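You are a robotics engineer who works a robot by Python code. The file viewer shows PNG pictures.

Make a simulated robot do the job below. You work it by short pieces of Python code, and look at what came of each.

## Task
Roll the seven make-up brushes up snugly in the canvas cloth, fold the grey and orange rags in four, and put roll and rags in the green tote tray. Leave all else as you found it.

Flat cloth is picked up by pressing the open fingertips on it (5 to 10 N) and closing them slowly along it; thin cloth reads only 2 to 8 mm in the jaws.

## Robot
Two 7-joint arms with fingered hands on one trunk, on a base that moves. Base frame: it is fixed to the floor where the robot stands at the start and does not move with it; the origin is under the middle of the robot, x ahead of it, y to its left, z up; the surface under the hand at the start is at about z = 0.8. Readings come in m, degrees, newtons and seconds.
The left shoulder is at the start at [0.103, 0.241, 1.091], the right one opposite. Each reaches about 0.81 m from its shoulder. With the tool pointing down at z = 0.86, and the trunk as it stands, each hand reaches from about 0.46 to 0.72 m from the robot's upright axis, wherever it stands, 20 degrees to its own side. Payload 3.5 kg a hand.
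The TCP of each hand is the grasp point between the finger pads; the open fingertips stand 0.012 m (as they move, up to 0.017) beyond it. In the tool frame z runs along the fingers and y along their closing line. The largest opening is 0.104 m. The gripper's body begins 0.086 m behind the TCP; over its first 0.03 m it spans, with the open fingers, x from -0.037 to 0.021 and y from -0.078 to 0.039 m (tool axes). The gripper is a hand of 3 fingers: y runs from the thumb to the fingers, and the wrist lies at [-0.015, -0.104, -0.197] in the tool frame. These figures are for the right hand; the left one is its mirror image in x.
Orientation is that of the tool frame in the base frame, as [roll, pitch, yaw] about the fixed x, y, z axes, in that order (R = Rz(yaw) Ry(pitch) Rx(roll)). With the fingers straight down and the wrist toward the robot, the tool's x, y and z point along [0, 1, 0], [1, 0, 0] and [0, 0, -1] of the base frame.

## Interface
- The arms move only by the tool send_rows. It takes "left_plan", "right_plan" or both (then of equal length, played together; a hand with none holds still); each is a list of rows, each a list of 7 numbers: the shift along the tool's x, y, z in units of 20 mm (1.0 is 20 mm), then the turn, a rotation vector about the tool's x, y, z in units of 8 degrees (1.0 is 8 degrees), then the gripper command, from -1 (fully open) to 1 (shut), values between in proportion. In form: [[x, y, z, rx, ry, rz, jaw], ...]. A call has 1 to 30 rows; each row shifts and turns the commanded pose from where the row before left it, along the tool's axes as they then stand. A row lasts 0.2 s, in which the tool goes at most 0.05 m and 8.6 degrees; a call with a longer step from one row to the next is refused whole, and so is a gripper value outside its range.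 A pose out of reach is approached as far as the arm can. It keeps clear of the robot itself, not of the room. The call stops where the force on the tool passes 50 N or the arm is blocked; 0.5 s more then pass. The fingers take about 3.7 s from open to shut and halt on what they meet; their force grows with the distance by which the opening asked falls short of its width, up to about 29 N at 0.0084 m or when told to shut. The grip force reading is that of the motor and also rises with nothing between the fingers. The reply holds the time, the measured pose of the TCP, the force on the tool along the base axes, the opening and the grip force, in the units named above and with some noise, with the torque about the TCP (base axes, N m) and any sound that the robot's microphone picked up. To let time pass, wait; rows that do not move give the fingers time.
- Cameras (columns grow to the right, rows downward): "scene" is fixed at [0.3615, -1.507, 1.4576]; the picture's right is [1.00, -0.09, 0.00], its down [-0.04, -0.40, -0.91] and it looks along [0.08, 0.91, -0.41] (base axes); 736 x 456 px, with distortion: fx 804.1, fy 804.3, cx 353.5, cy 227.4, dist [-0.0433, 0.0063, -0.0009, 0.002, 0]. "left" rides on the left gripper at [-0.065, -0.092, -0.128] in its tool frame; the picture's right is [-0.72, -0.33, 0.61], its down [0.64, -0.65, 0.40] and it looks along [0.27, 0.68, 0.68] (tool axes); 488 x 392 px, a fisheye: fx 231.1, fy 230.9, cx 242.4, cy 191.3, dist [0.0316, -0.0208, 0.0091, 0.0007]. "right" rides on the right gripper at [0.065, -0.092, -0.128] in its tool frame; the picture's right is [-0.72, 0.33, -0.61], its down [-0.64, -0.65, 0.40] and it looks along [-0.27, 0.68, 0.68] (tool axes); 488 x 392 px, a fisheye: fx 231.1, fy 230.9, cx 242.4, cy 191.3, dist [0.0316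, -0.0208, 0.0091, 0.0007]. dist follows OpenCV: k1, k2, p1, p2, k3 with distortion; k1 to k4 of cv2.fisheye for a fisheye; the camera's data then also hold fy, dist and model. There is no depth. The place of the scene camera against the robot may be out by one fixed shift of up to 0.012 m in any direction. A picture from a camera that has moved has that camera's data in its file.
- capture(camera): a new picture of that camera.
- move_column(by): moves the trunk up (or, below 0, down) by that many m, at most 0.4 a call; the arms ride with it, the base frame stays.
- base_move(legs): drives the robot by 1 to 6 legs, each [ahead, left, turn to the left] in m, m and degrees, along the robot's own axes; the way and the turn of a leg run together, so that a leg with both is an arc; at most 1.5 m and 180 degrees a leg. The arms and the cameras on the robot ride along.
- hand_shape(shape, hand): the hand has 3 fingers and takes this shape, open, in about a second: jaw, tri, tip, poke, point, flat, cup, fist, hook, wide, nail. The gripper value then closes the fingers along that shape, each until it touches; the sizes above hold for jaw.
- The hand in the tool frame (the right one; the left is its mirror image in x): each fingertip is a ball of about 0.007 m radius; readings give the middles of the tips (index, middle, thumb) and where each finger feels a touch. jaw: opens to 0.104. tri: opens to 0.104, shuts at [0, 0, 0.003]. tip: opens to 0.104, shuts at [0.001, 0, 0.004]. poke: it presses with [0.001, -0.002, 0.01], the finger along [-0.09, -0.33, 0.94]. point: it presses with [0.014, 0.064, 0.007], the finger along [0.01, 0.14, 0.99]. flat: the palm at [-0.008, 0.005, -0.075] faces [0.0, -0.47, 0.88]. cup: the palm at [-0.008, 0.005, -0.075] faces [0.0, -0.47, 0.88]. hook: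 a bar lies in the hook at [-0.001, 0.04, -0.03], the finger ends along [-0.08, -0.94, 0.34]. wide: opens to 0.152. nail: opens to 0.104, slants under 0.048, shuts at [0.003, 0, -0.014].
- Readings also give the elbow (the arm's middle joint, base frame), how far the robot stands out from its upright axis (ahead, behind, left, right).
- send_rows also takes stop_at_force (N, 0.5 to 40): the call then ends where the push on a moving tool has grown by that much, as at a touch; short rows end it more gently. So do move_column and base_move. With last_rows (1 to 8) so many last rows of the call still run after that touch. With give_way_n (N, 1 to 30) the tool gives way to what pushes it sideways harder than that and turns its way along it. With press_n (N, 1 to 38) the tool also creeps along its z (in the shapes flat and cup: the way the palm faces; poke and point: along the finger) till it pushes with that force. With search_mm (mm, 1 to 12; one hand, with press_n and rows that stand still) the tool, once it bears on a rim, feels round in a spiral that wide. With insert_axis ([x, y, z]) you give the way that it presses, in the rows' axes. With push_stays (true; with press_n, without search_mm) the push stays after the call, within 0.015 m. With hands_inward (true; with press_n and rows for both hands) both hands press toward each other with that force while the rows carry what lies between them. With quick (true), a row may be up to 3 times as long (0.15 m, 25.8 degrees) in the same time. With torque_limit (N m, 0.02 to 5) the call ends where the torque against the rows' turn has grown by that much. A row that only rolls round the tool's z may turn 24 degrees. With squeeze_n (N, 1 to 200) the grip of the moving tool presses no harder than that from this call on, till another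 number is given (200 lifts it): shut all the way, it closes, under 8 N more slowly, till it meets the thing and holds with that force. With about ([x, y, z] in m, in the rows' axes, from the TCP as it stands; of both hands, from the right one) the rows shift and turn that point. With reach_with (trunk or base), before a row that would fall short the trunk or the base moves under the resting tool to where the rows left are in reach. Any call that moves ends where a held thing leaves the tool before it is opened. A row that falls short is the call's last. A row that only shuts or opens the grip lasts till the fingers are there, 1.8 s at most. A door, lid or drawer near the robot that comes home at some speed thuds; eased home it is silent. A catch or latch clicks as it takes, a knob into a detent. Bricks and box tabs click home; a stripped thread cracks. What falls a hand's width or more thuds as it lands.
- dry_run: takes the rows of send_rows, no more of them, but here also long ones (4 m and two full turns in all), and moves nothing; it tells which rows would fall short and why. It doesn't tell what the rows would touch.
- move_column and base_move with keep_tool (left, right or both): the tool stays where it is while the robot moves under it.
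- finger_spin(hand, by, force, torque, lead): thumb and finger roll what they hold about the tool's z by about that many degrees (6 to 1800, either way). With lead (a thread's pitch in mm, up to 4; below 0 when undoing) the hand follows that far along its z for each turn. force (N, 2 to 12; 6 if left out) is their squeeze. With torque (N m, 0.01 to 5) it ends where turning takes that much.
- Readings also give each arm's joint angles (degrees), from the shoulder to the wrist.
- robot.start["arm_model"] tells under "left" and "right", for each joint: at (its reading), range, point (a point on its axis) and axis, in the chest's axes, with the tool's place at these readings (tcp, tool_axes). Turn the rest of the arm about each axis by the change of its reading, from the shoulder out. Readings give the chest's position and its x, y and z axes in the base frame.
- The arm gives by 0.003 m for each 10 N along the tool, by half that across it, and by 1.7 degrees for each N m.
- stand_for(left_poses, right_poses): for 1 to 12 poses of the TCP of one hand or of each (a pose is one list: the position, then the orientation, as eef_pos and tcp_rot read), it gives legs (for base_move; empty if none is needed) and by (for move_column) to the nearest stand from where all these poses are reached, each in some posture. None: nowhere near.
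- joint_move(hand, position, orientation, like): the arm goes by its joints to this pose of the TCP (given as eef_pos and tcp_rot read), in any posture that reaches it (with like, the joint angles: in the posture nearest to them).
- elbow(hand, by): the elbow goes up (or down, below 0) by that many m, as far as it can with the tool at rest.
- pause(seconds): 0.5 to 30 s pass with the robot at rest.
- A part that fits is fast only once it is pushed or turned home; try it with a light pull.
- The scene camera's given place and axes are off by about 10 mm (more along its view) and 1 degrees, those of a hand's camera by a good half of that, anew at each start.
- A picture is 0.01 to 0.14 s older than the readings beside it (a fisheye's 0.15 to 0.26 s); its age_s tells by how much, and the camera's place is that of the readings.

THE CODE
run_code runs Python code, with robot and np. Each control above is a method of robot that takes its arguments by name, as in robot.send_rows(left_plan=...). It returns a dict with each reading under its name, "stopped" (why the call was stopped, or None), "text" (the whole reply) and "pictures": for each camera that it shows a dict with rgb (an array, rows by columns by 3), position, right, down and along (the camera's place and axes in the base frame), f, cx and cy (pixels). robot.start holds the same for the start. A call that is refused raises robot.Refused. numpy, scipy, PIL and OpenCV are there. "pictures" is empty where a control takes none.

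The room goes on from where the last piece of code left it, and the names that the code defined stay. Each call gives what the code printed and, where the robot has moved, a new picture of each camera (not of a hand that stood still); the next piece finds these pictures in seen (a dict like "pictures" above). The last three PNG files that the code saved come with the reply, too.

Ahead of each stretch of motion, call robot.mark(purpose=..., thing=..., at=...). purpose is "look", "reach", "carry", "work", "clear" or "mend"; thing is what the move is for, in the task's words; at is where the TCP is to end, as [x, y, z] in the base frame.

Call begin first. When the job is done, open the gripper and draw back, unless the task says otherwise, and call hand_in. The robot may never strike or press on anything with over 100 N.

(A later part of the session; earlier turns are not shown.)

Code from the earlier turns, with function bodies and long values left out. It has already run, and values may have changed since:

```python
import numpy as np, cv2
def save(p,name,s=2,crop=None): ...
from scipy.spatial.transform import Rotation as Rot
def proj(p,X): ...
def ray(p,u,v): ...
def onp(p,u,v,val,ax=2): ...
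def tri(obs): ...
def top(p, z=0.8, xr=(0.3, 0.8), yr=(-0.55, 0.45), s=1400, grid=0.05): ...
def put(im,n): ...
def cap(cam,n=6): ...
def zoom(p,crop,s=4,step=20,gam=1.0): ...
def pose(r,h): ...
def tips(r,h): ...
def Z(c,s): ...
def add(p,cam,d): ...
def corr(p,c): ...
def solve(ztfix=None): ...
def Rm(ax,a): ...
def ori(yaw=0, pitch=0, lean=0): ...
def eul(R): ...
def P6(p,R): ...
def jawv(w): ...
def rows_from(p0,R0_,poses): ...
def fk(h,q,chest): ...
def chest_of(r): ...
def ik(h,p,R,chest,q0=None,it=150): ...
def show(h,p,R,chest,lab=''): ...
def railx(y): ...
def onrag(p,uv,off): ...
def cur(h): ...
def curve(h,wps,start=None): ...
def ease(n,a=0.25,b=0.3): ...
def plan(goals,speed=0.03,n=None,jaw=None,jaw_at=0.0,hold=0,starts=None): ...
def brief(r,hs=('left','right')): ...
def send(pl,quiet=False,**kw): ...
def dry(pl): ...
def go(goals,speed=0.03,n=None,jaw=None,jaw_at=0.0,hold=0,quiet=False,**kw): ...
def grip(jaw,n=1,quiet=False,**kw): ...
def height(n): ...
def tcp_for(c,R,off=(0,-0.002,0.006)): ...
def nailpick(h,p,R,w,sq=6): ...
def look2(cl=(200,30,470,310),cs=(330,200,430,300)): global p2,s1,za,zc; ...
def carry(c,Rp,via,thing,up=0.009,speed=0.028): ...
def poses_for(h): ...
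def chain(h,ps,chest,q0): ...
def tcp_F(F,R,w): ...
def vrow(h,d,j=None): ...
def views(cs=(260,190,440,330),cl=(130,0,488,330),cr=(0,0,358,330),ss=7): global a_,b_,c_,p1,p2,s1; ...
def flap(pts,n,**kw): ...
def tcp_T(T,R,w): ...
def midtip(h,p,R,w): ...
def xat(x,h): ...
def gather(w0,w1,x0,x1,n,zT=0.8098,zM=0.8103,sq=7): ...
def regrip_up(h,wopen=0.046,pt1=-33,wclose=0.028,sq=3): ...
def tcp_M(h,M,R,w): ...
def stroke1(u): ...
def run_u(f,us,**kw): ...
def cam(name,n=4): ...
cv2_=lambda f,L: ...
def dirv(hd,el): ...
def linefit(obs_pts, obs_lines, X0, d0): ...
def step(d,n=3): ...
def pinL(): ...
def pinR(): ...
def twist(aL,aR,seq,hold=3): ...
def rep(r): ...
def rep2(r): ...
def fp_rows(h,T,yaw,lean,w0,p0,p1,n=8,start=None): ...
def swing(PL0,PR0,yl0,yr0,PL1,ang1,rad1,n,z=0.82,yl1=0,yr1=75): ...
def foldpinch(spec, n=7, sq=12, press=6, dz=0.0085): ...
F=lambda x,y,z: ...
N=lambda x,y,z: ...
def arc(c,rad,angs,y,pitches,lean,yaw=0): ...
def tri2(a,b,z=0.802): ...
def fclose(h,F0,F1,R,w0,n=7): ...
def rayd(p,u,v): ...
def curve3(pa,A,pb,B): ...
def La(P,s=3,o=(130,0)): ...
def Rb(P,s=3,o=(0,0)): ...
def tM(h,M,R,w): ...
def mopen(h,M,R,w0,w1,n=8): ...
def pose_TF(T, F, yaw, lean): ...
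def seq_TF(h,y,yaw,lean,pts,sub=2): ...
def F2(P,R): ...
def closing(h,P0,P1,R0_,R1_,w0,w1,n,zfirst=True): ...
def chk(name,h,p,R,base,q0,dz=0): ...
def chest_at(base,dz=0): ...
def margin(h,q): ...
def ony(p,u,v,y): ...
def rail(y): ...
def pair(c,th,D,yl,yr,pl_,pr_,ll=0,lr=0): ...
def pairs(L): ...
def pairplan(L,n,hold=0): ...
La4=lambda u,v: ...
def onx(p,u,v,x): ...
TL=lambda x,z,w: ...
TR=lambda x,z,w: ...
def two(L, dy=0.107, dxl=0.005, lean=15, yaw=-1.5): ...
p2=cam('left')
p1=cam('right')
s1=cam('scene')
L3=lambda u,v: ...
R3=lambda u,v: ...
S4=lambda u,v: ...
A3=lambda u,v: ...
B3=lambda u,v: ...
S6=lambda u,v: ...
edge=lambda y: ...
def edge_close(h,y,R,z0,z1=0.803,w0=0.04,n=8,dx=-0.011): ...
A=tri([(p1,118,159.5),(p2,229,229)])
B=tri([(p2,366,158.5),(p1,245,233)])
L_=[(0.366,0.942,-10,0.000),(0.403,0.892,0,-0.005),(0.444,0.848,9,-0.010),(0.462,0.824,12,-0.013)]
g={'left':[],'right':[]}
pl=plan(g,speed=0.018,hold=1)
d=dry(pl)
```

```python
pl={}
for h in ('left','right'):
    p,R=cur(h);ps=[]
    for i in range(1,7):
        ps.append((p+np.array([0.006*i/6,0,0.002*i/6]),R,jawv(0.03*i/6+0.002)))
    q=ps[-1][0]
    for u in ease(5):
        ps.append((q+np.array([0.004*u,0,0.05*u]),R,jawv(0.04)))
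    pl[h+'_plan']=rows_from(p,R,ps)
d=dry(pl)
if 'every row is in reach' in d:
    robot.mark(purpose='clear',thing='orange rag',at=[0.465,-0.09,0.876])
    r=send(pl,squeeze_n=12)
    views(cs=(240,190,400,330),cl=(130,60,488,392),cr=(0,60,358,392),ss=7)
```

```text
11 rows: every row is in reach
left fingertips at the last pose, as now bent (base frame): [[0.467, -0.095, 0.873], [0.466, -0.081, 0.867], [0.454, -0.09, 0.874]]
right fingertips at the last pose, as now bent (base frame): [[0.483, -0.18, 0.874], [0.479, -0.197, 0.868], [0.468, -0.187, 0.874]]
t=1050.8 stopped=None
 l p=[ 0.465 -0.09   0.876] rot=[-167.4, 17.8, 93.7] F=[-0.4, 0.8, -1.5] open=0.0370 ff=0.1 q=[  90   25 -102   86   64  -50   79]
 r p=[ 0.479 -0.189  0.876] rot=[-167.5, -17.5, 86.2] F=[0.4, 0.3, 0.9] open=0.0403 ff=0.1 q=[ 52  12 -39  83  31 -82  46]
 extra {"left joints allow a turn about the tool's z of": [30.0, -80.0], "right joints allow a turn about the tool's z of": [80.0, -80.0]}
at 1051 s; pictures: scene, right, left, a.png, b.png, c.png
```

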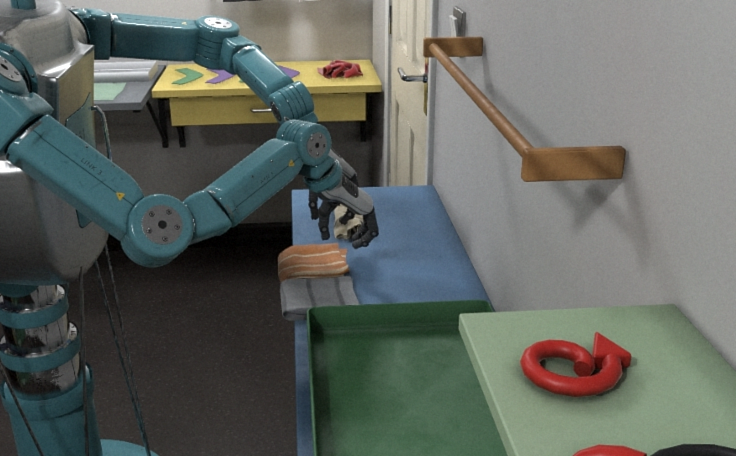

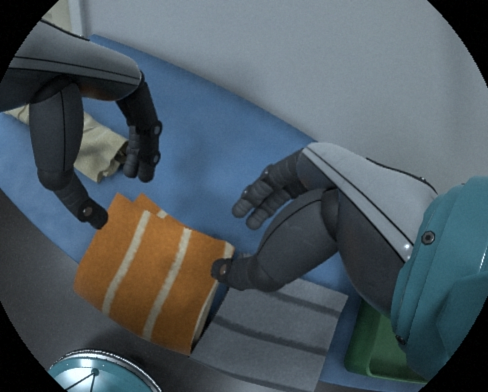

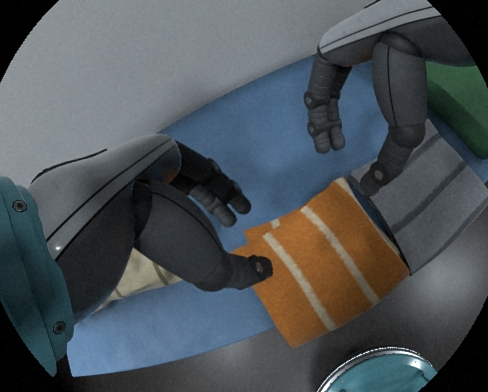

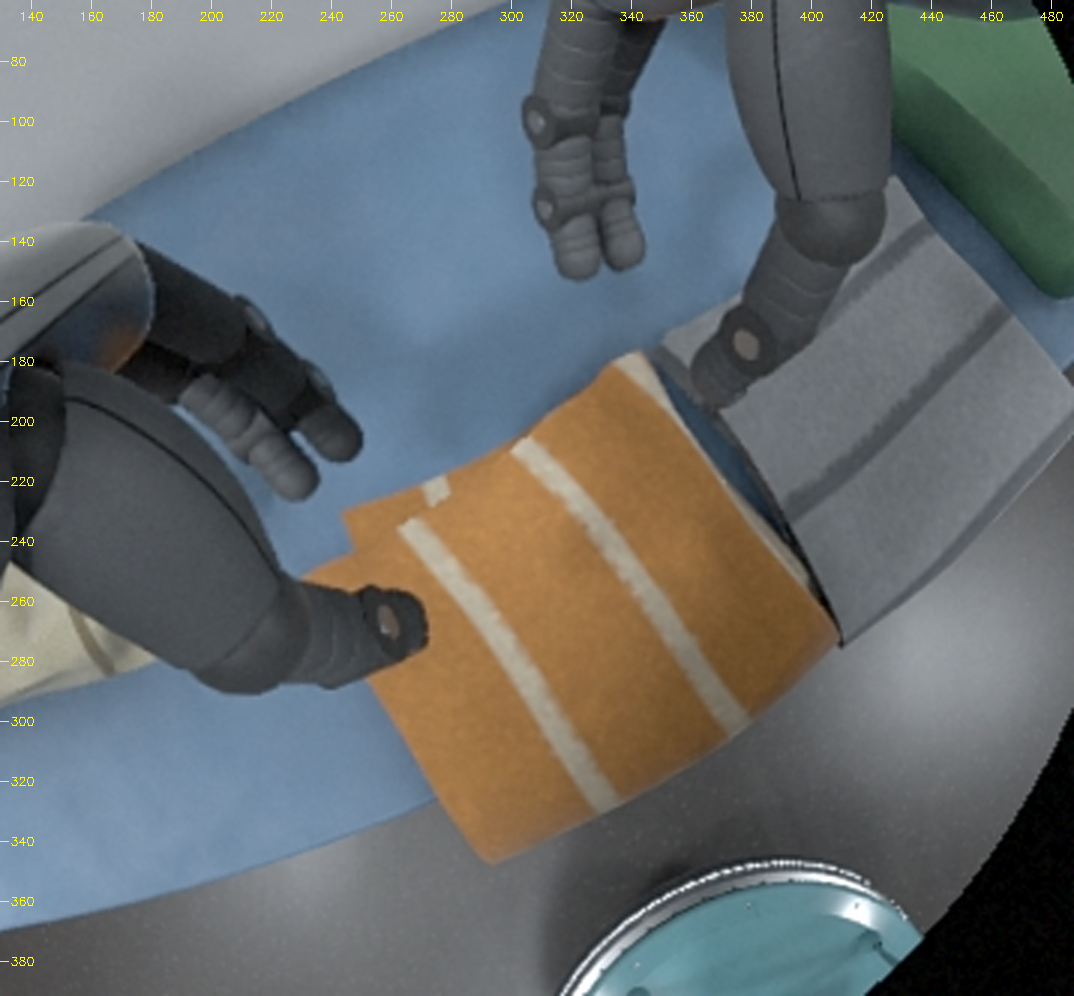

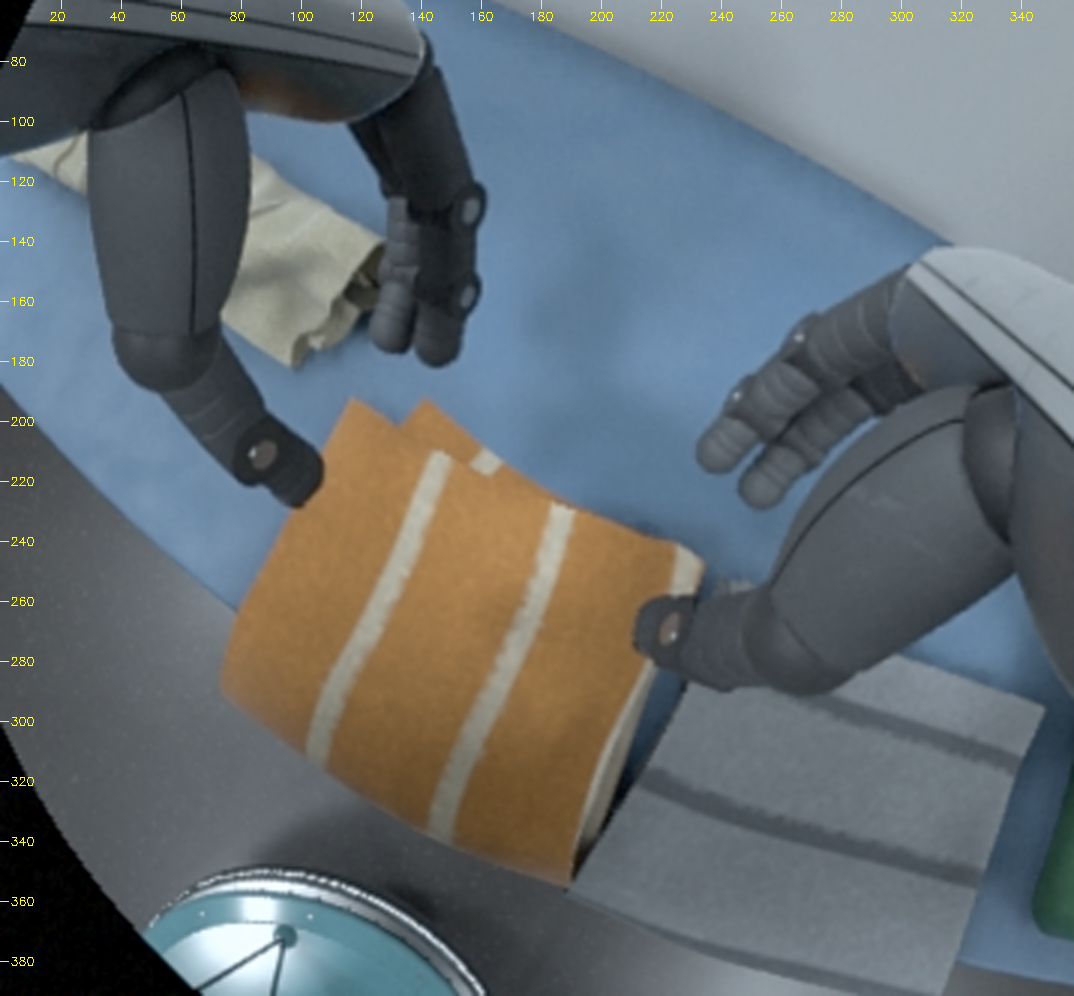

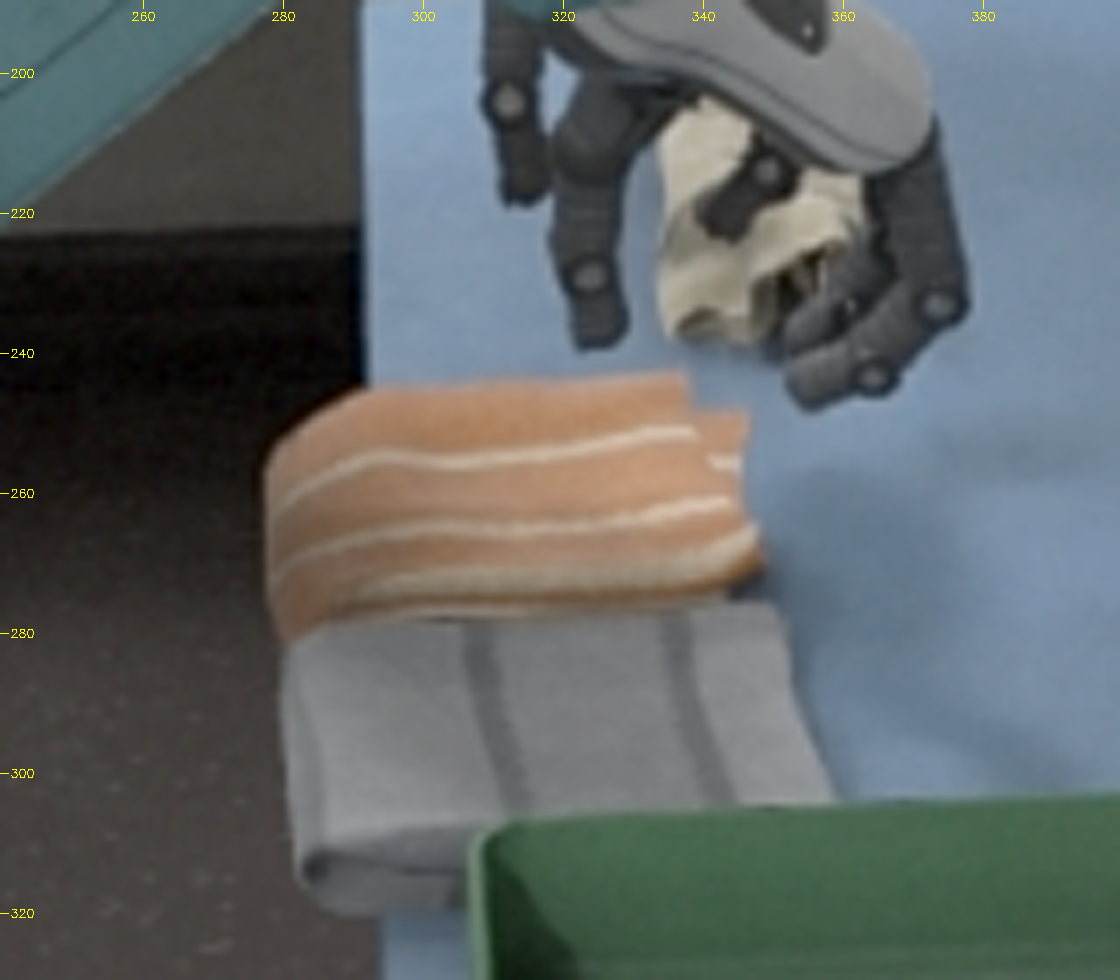

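```python
for n_,a,b in [('o left',(293,347),(74,290)),('o s1',(331,329),(105,315)),('o s2',(376,302),(147,341)),('o right',(409,272),(190,354)),('g left',(410,275),(189,356)),('o far L',(230,253),(117,193)),('o far L2',(244,230),(142,193)),('o far R',(343,177),(234,248)),('g far R',(427,119),(348,295))]:
    print(n_,tri([(p2,*a),(p1,*b)]))
put(zoom(s1,(290,285,520,456),5,gam=0.7),'a.png')
put(zoom(s1,(265,235,330,330),12,gam=0.7),'b.png')
```

```text
o left (array([ 0.368, -0.073,  0.795]), [array([0.4, 0.5]), array([ 0.2, -0.5])])
o s1 (array([ 0.365, -0.114,  0.789]), [array([1.1, 1.4]), array([ 0.5, -1.5])])
o s2 (array([ 0.366, -0.164,  0.796]), [array([1.4, 1.6]), array([ 0.6, -1.9])])
o right (array([ 0.372, -0.208,  0.799]), [array([0.6, 0.8]), array([ 0.3, -0.9])])
g left (array([ 0.369, -0.208,  0.796]), [array([0.4, 0.6]), array([ 0.3, -0.6])])
o far L (array([ 0.482, -0.06 ,  0.809]), [array([0.6, 0.3]), array([-0.1, -0.6])])
o far L2 (array([ 0.498, -0.083,  0.808]), [array([0.8, 0.4]), array([-0.1, -0.8])])
o far R (array([ 0.489, -0.199,  0.82 ]), [array([0.8, 0.6]), array([ 0.1, -1. ])])
g far R (array([ 0.502, -0.364,  0.804]), [array([0.6, 0.5]), array([ 0.2, -0.7])])
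at 1051 s; pictures: a.png, b.png
```

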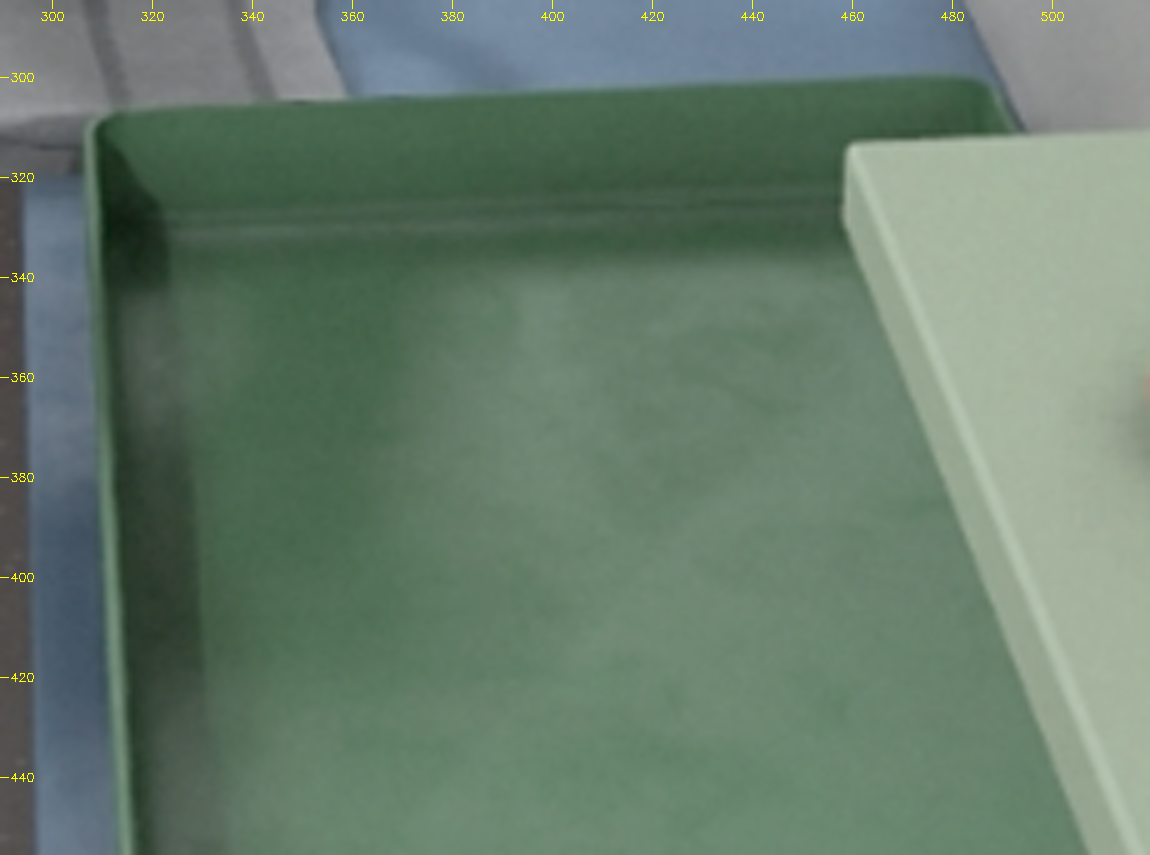

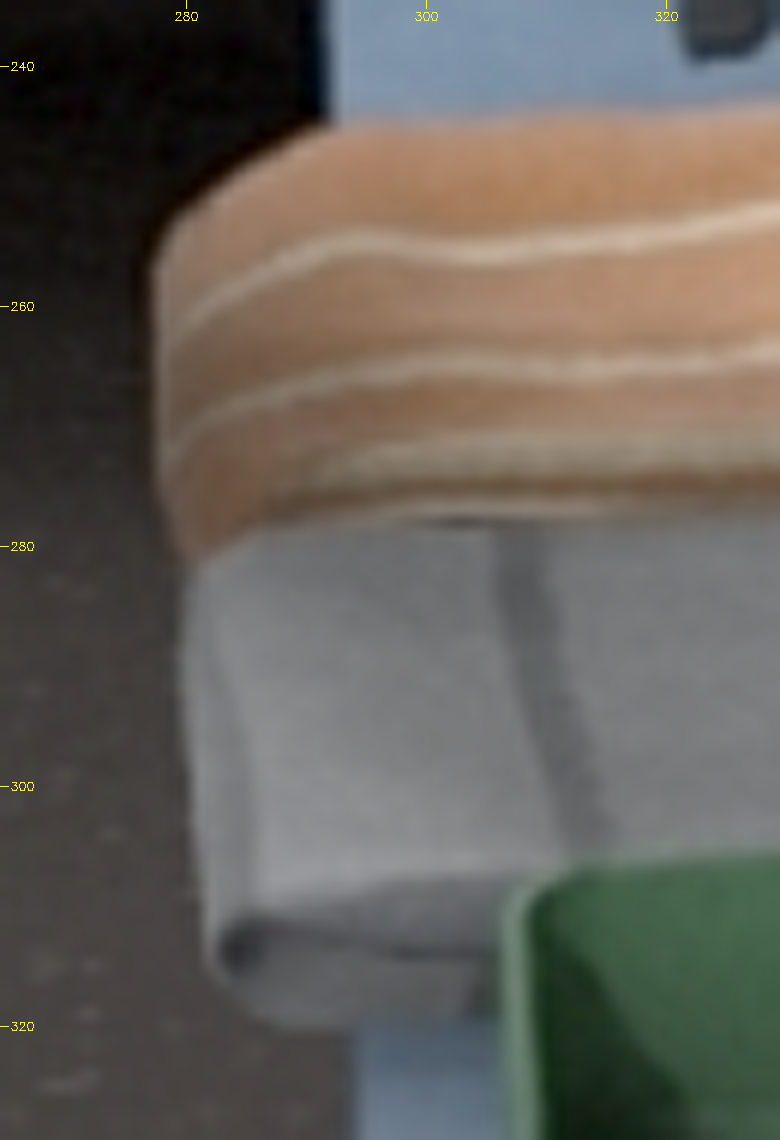

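```python
yl,yr=-0.136,-0.281
RLe,RRe=ori(-1.5,-58,10),ori(-1.5,-58,-10)
wl,wr=0.066,0.060
def appr(h,y,R,w,zt,s):
    p,R_=cur(h)
    return [(np.array([0.405,(p[1]*0.5+y*0.5),0.885]),ori(-1,-18,s*14)),
            (tcp_T((edge(y)-0.062,y,zt+0.04),ori(-1.5,-48,s*11),w),ori(-1.5,-48,s*11)),
            (tcp_T((edge(y)-0.042,y,zt),R,w),R),(tcp_T((edge(y)-0.011,y,zt),R,w),R)]
gL=appr('left',yl,RLe,wl,0.766,1);gR=appr('right',yr,RRe,wr,0.774,-1)
print([np.round(a[0],3) for a in gL]);print([np.round(a[0],3) for a in gR])
pl=plan({'left':gL,'right':gR},speed=0.02,hold=1,jaw={'left':jawv(wl),'right':jawv(wr)})
d=dry(pl)
# thumb and finger paths
for h,w in (('left',wl),('right',wr)):
    p,R=cur(h)
    for row in pl[h+'_plan']:
        p=p+R@np.array(row[:3])*0.02;R=R@Rot.from_rotvec(np.radians(np.array(row[3:6])*8)).as_matrix()
        print(h,np.round(p+R@np.array([0,-(w/2+0.007),0.003]),3),np.round(p+R@np.array([0,(w/2+0.007),0.003]),3))
```

```text
[array([ 0.405, -0.113,  0.885]), array([ 0.356, -0.136,  0.837]), array([ 0.37 , -0.136,  0.801]), array([ 0.401, -0.136,  0.801])]
[array([ 0.405, -0.235,  0.885]), array([ 0.351, -0.282,  0.843]), array([ 0.365, -0.282,  0.807]), array([ 0.396, -0.282,  0.807])]
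23 rows: every row is in reach
left fingertips at the last pose, as now bent (base frame): [[0.419, -0.143, 0.822], [0.422, -0.126, 0.821], [0.391, -0.135, 0.777]]
right fingertips at the last pose, as now bent (base frame): [[0.413, -0.276, 0.828], [0.415, -0.293, 0.827], [0.384, -0.282, 0.782]]
left [ 0.423 -0.091  0.882] [ 0.502 -0.091  0.866]
left [ 0.419 -0.093  0.882] [ 0.498 -0.093  0.869]
left [ 0.414 -0.094  0.882] [ 0.493 -0.095  0.872]
left [ 0.407 -0.097  0.881] [ 0.486 -0.097  0.877]
left [ 0.398 -0.1    0.88 ] [ 0.478 -0.101  0.881]
left [ 0.389 -0.103  0.878] [ 0.469 -0.104  0.885]
left [ 0.381 -0.107  0.875] [ 0.46  -0.108  0.889]
left [ 0.374 -0.11   0.872] [ 0.451 -0.111  0.892]
left [ 0.367 -0.113  0.869] [ 0.443 -0.115  0.895]
left [ 0.359 -0.117  0.865] [ 0.433 -0.119  0.896]
left [ 0.351 -0.122  0.857] [ 0.422 -0.123  0.894]
left [ 0.343 -0.127  0.848] [ 0.411 -0.128  0.89 ]
left [ 0.337 -0.131  0.837] [ 0.401 -0.132  0.885]
left [ 0.332 -0.134  0.825] [ 0.393 -0.135  0.877]
left [ 0.331 -0.136  0.812] [ 0.387 -0.137  0.87 ]
left [ 0.334 -0.136  0.797] [ 0.385 -0.137  0.859]
left [ 0.343 -0.136  0.776] [ 0.388 -0.137  0.842]
left [ 0.351 -0.136  0.766] [ 0.394 -0.137  0.834]
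left [ 0.36  -0.136  0.766] [ 0.403 -0.137  0.834]
left [ 0.371 -0.136  0.766] [ 0.413 -0.137  0.834]
left [ 0.378 -0.136  0.766] [ 0.421 -0.137  0.834]
left [ 0.383 -0.136  0.766] [ 0.425 -0.137  0.834]
left [ 0.383 -0.136  0.766] [ 0.425 -0.137  0.834]
right [ 0.439 -0.189  0.881] [ 0.512 -0.189  0.867]
right [ 0.434 -0.192  0.881] [ 0.507 -0.192  0.869]
right [ 0.427 -0.196  0.881] [ 0.501 -0.196  0.873]
right [ 0.418 -0.201  0.881] [ 0.492 -0.201  0.877]
right [ 0.408 -0.207  0.88 ] [ 0.482 -0.208  0.881]
right [ 0.397 -0.214  0.878] [ 0.471 -0.215  0.885]
right [ 0.387 -0.221  0.876] [ 0.46  -0.222  0.888]
right [ 0.378 -0.228  0.873] [ 0.449 -0.229  0.891]
right [ 0.369 -0.235  0.87 ] [ 0.439 -0.236  0.894]
right [ 0.36  -0.243  0.866] [ 0.428 -0.244  0.895]
right [ 0.351 -0.252  0.859] [ 0.416 -0.253  0.894]
right [ 0.342 -0.261  0.851] [ 0.405 -0.263  0.891]
right [ 0.334 -0.27   0.842] [ 0.394 -0.271  0.886]
right [ 0.329 -0.276  0.831] [ 0.385 -0.278  0.88 ]
right [ 0.327 -0.28   0.82 ] [ 0.379 -0.282  0.873]
right [ 0.33  -0.281  0.806] [ 0.377 -0.282  0.863]
right [ 0.339 -0.281  0.784] [ 0.381 -0.282  0.845]
right [ 0.348 -0.281  0.774] [ 0.387 -0.282  0.837]
right [ 0.357 -0.281  0.774] [ 0.396 -0.282  0.837]
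right [ 0.367 -0.281  0.774] [ 0.406 -0.282  0.837]
right [ 0.375 -0.281  0.774] [ 0.414 -0.282  0.837]
right [ 0.379 -0.281  0.774] [ 0.418 -0.282  0.837]
right [ 0.379 -0.281  0.774] [ 0.418 -0.282  0.837]
at 1051 s; pictures: scene
```

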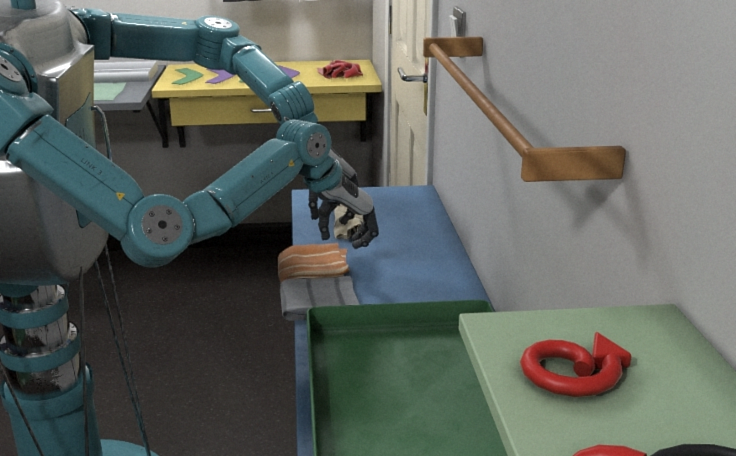

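```python
robot.mark(purpose='reach',thing='folded orange and grey rags',at=[float(v) for v in gL[-1][0]])
r=send(pl,squeeze_n=12)
print(tips(r,'left'),tips(r,'right'))
views(cs=(240,190,400,330),cl=(130,60,488,392),cr=(0,60,358,392),ss=7)
```

```text
t=1055.8 stopped=None
 l p=[ 0.402 -0.136  0.801] rot=[121.8, 5.0, 80.1] F=[2.0, 3.2, 1.1] open=0.0659 ff=0.1 q=[  53   12 -114   81  -54  -87  127]
 r p=[ 0.396 -0.282  0.807] rot=[121.8, -5.3, 97.1] F=[0.3, -0.2, 4.4] open=0.0577 ff=0.1 q=[   2   25  -39   95 -103  -38  127]
 extra {"left joints allow a turn about the tool's z of": [310.0, -100.0], "right joints allow a turn about the tool's z of": [60.0, -290.0]}
[[ 0.425 -0.143  0.833]
 [ 0.428 -0.126  0.832]
 [ 0.382 -0.136  0.765]] [[ 0.418 -0.277  0.837]
 [ 0.42  -0.293  0.835]
 [ 0.379 -0.282  0.774]]
at 1056 s; pictures: scene, right, left, a.png, b.png, c.png
```

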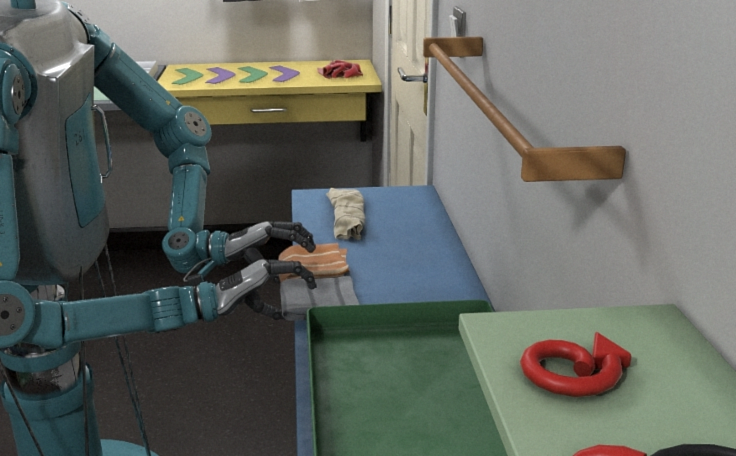

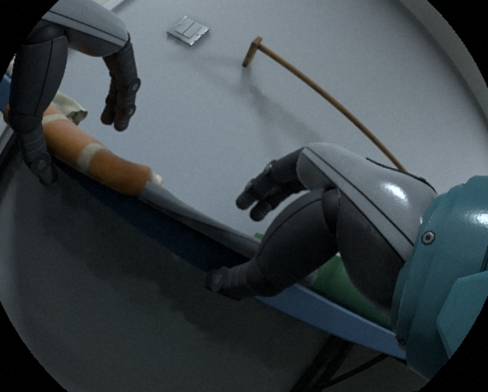

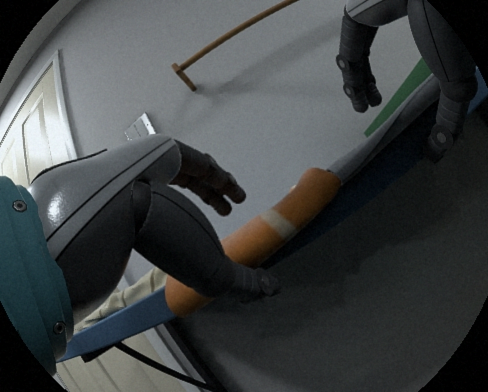

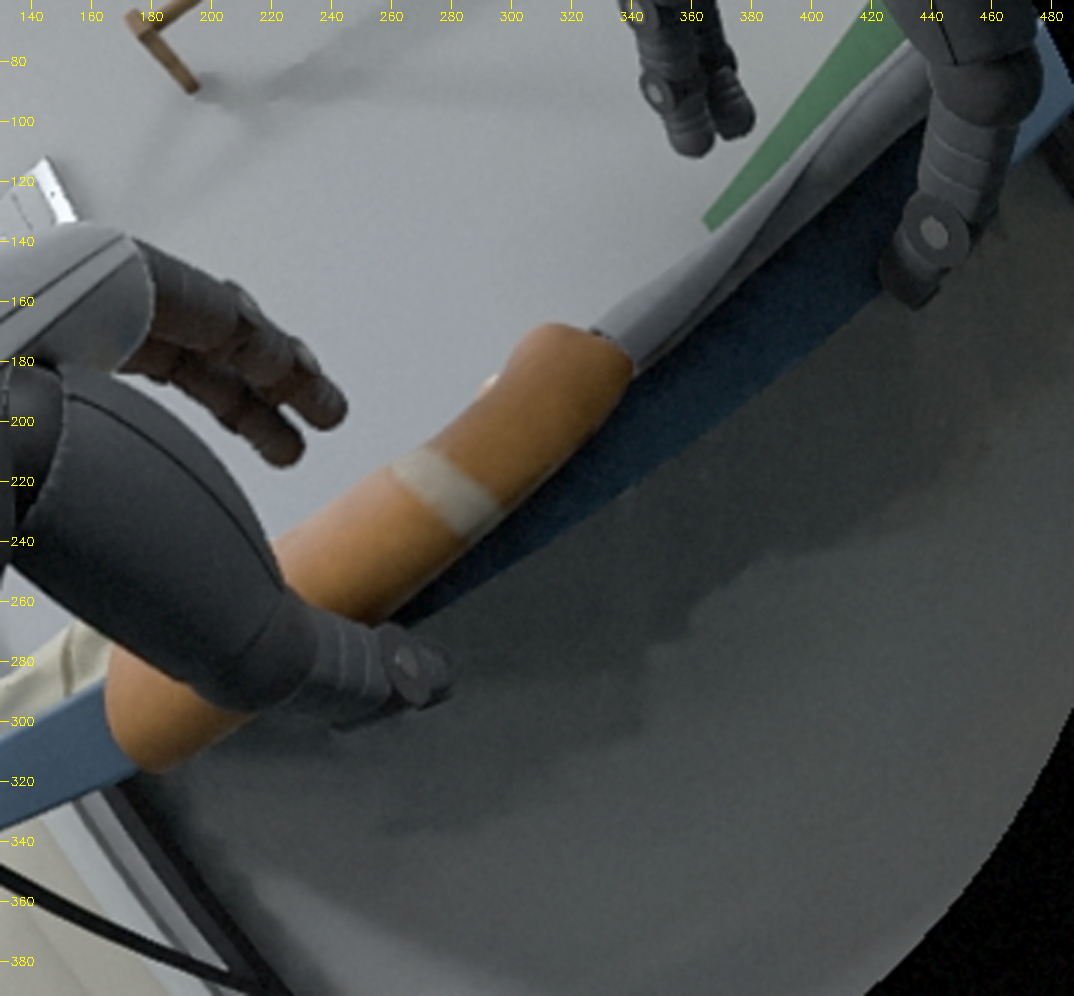

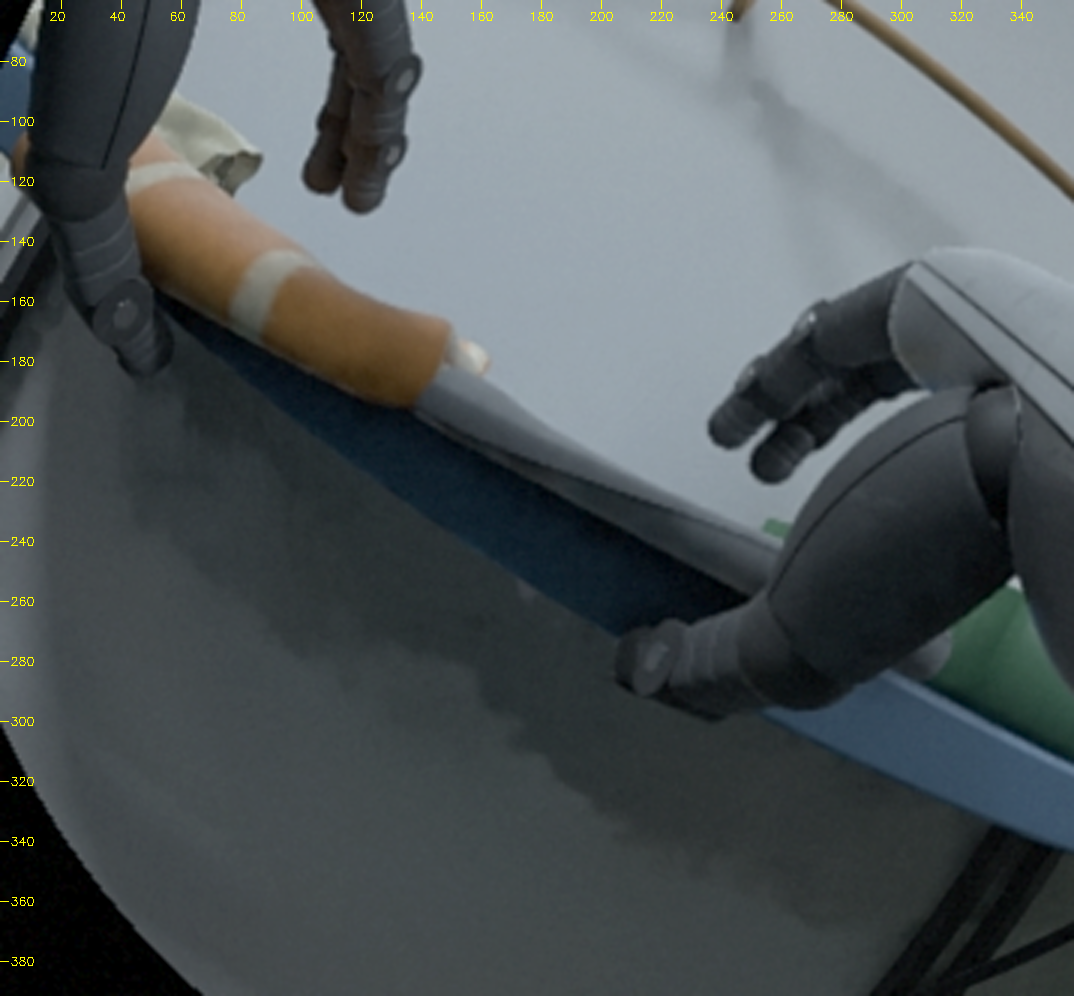

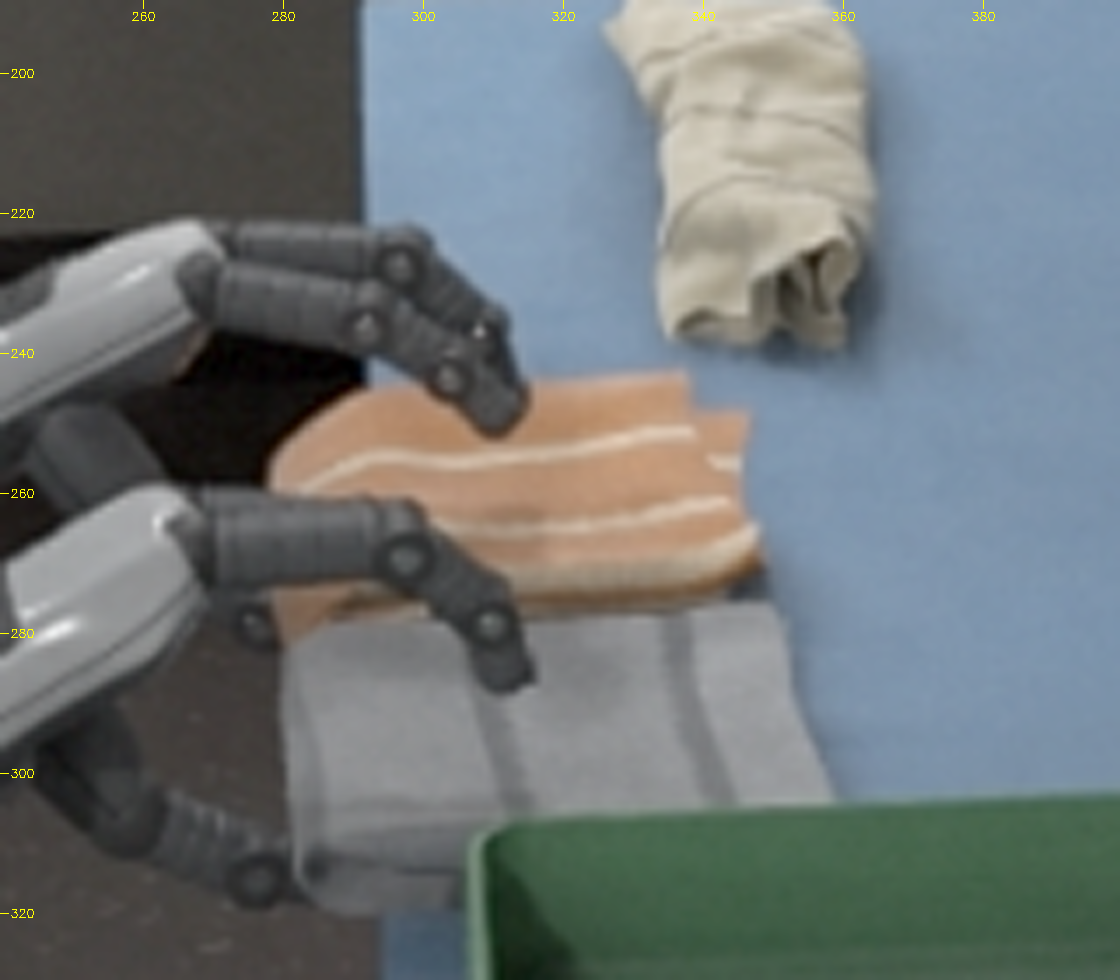

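```python
pl={'left_plan':rows_from(*cur('left'),edge_close('left',yl,RLe,0.766,z1=0.803,w0=wl,n=13)),'right_plan':rows_from(*cur('right'),edge_close('right',yr,RRe,0.774,z1=0.803,w0=0.058,n=13))}
d=dry(pl)
if 'every row is in reach' in d:
    r=send(pl,squeeze_n=12)
    print(tips(r,'left'),tips(r,'right'))
    views(cs=(240,190,400,330),cl=(130,60,488,392),cr=(0,60,358,392),ss=7)
```

```text
15 rows: every row is in reach
left fingertips at the last pose, as now bent (base frame): [[0.408, -0.143, 0.842], [0.411, -0.126, 0.841], [0.366, -0.136, 0.774]]
right fingertips at the last pose, as now bent (base frame): [[0.403, -0.275, 0.841], [0.405, -0.292, 0.839], [0.364, -0.28, 0.778]]
t=1059.3 stopped=None
 l p=[ 0.384 -0.136  0.811] rot=[121.7, 5.6, 80.1] F=[2.6, 3.4, 3.1] open=0.0000 ff=11.7 q=[  52   14 -114   86  -56  -89  125]
 r p=[ 0.38  -0.281  0.812] rot=[121.7, -5.2, 97.0] F=[1.9, -0.8, 7.2] open=0.0000 ff=11.8 q=[   0   26  -39   98 -103  -38  125]
 extra {'left_mean force': [1.76, 3.2, 2.24], 'right_mean force': [1.84, -0.74, 5.78], "left joints allow a turn about the tool's z of": [320.0, -110.0], "right joints allow a turn about the tool's z of": [60.0, -300.0]}
[[ 0.391 -0.144  0.813]
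 [ 0.394 -0.126  0.811]
 [ 0.381 -0.136  0.799]] [[ 0.385 -0.275  0.814]
 [ 0.39  -0.291  0.811]
 [ 0.378 -0.281  0.8  ]]
at 1060 s; pictures: scene, right, left, a.png, b.png, c.png
```

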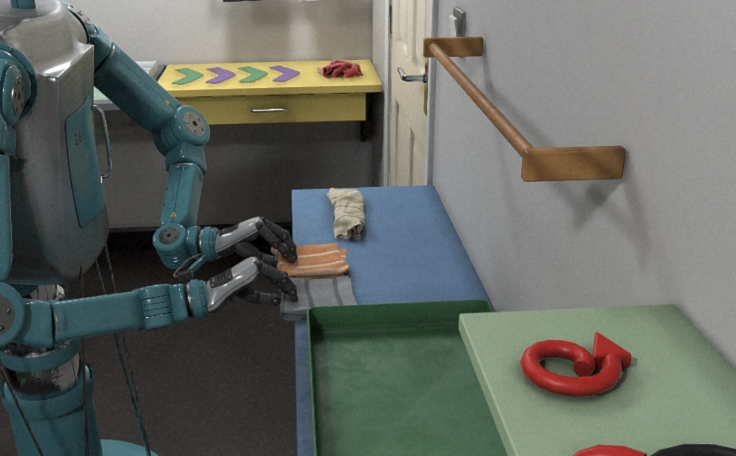

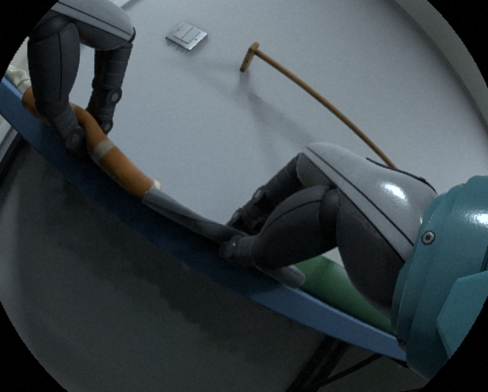

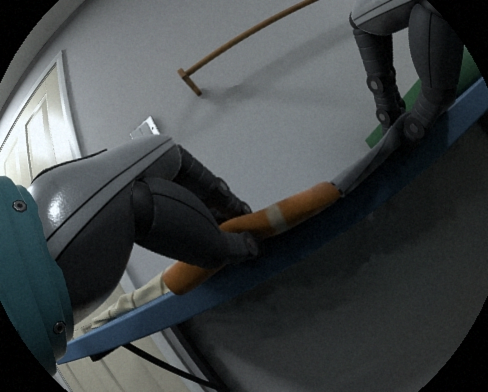

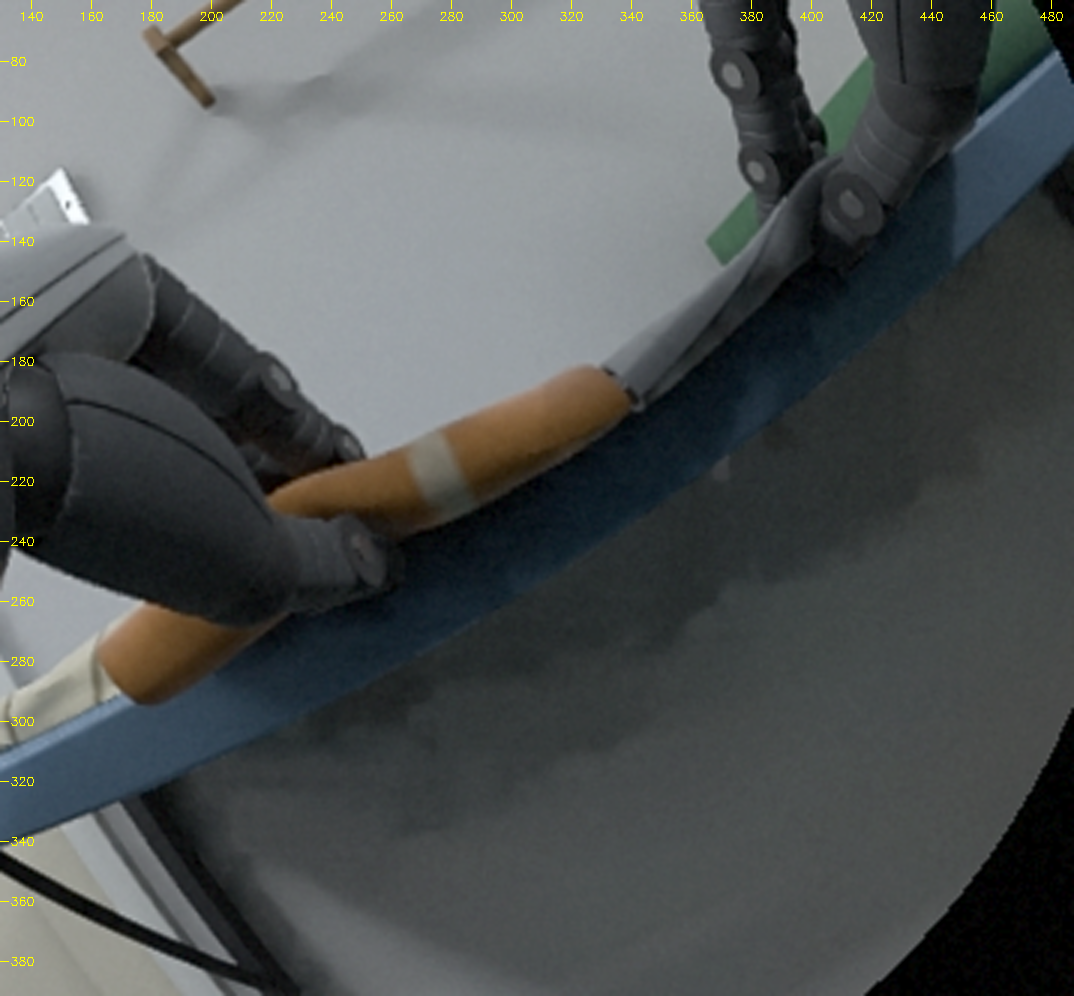

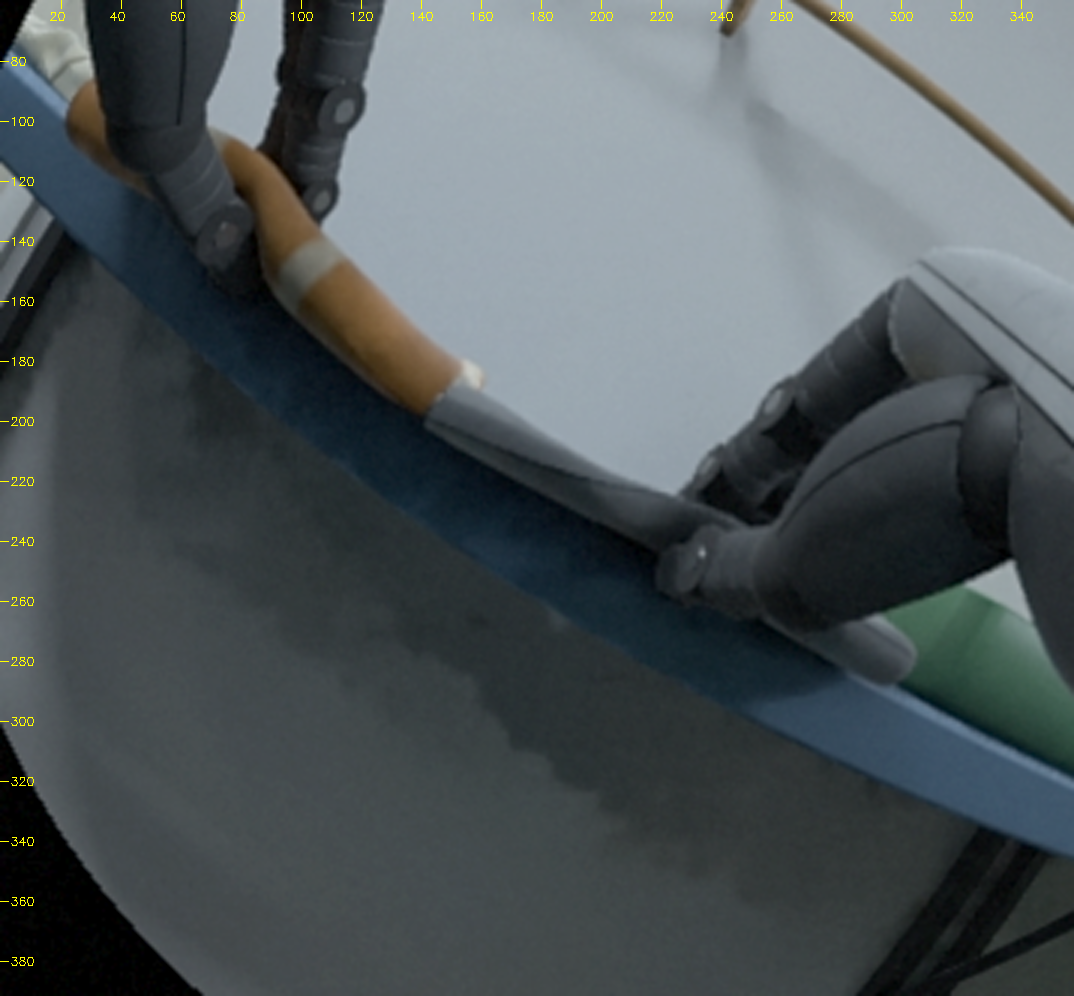

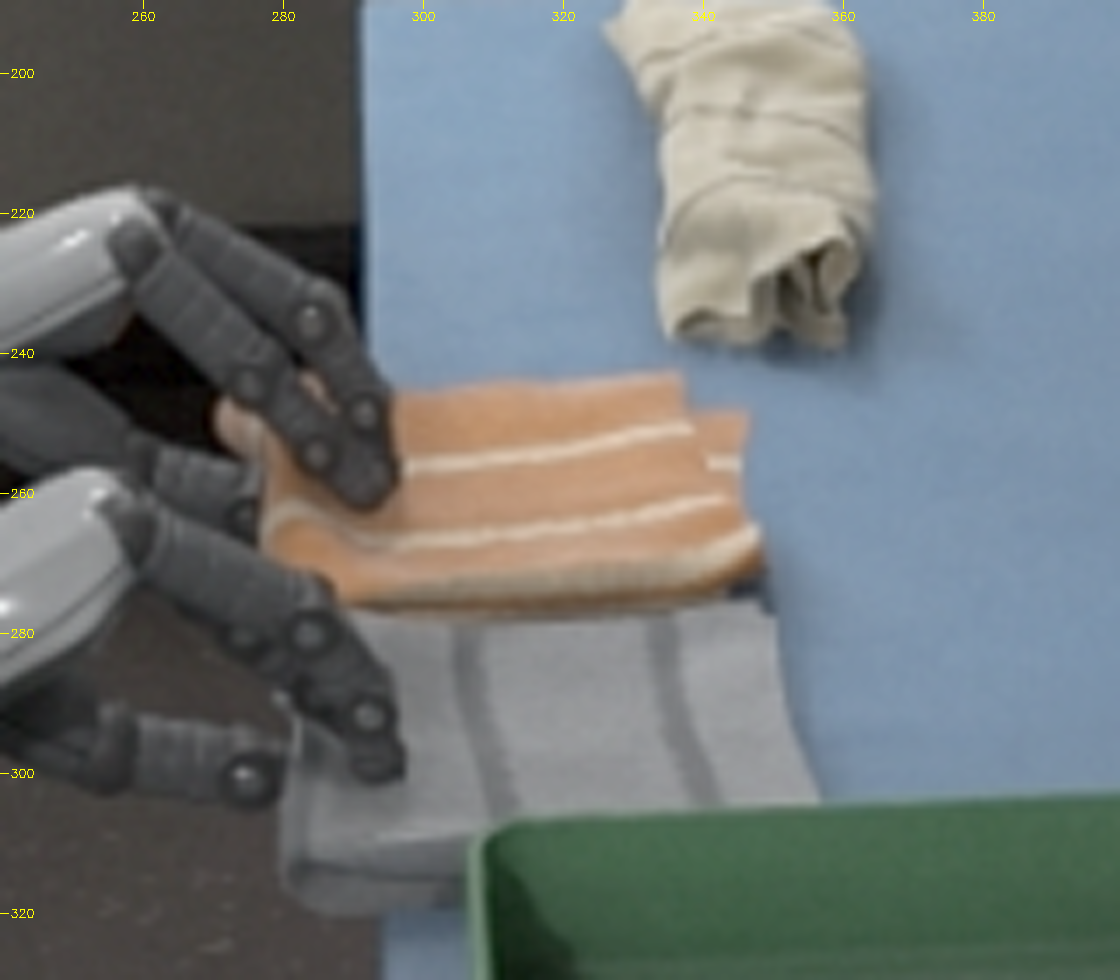

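```python
g={'left':[(np.array([0.392,-0.124,0.845]),ori(-1.5,-54,8)),(np.array([0.425,-0.113,0.91]),ori(-1.5,-45,6)),(np.array([0.46,-0.110,0.99]),ori(-1.5,-38,5))],
   'right':[(np.array([0.388,-0.282,0.845]),ori(-1.5,-54,-8)),(np.array([0.421,-0.283,0.91]),ori(-1.5,-45,-6)),(np.array([0.456,-0.283,0.99]),ori(-1.5,-38,-5))]}
pl=plan(g,speed=0.018,hold=1)
d=dry(pl)
if 'every row is in reach' in d:
    robot.mark(purpose='carry',thing='folded orange and grey rags',at=[0.58,-0.50,0.82])
    r=send(pl,squeeze_n=12)
    views(cs=(240,130,440,330),cl=(130,60,488,392),cr=(0,60,358,392),ss=5)
```

```text
16 rows: every row is in reach
left fingertips at the last pose, as now bent (base frame): [[0.467, -0.117, 0.989], [0.469, -0.1, 0.987], [0.455, -0.11, 0.98]]
right fingertips at the last pose, as now bent (base frame): [[0.461, -0.278, 0.988], [0.463, -0.295, 0.986], [0.45, -0.284, 0.979]]
t=1062.9 stopped=None
 l p=[ 0.46  -0.111  0.99 ] rot=[141.7, 3.8, 85.2] F=[1.2, 2.2, 0.8] open=0.0000 ff=12.5 q=[ 77  25 -92 116  -7 -85  94]
 r p=[ 0.456 -0.283  0.99 ] rot=[141.7, -4.0, 91.5] F=[1.3, -0.6, 2.7] open=0.0000 ff=11.9 q=[ 28  26 -34 126 -14 -68  48]
 extra {"left joints allow a turn about the tool's z of": [360.0, -80.0], "right joints allow a turn about the tool's z of": [70.0, -310.0]}
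at 1064 s; pictures: scene, right, left, a.png, b.png, c.png
```

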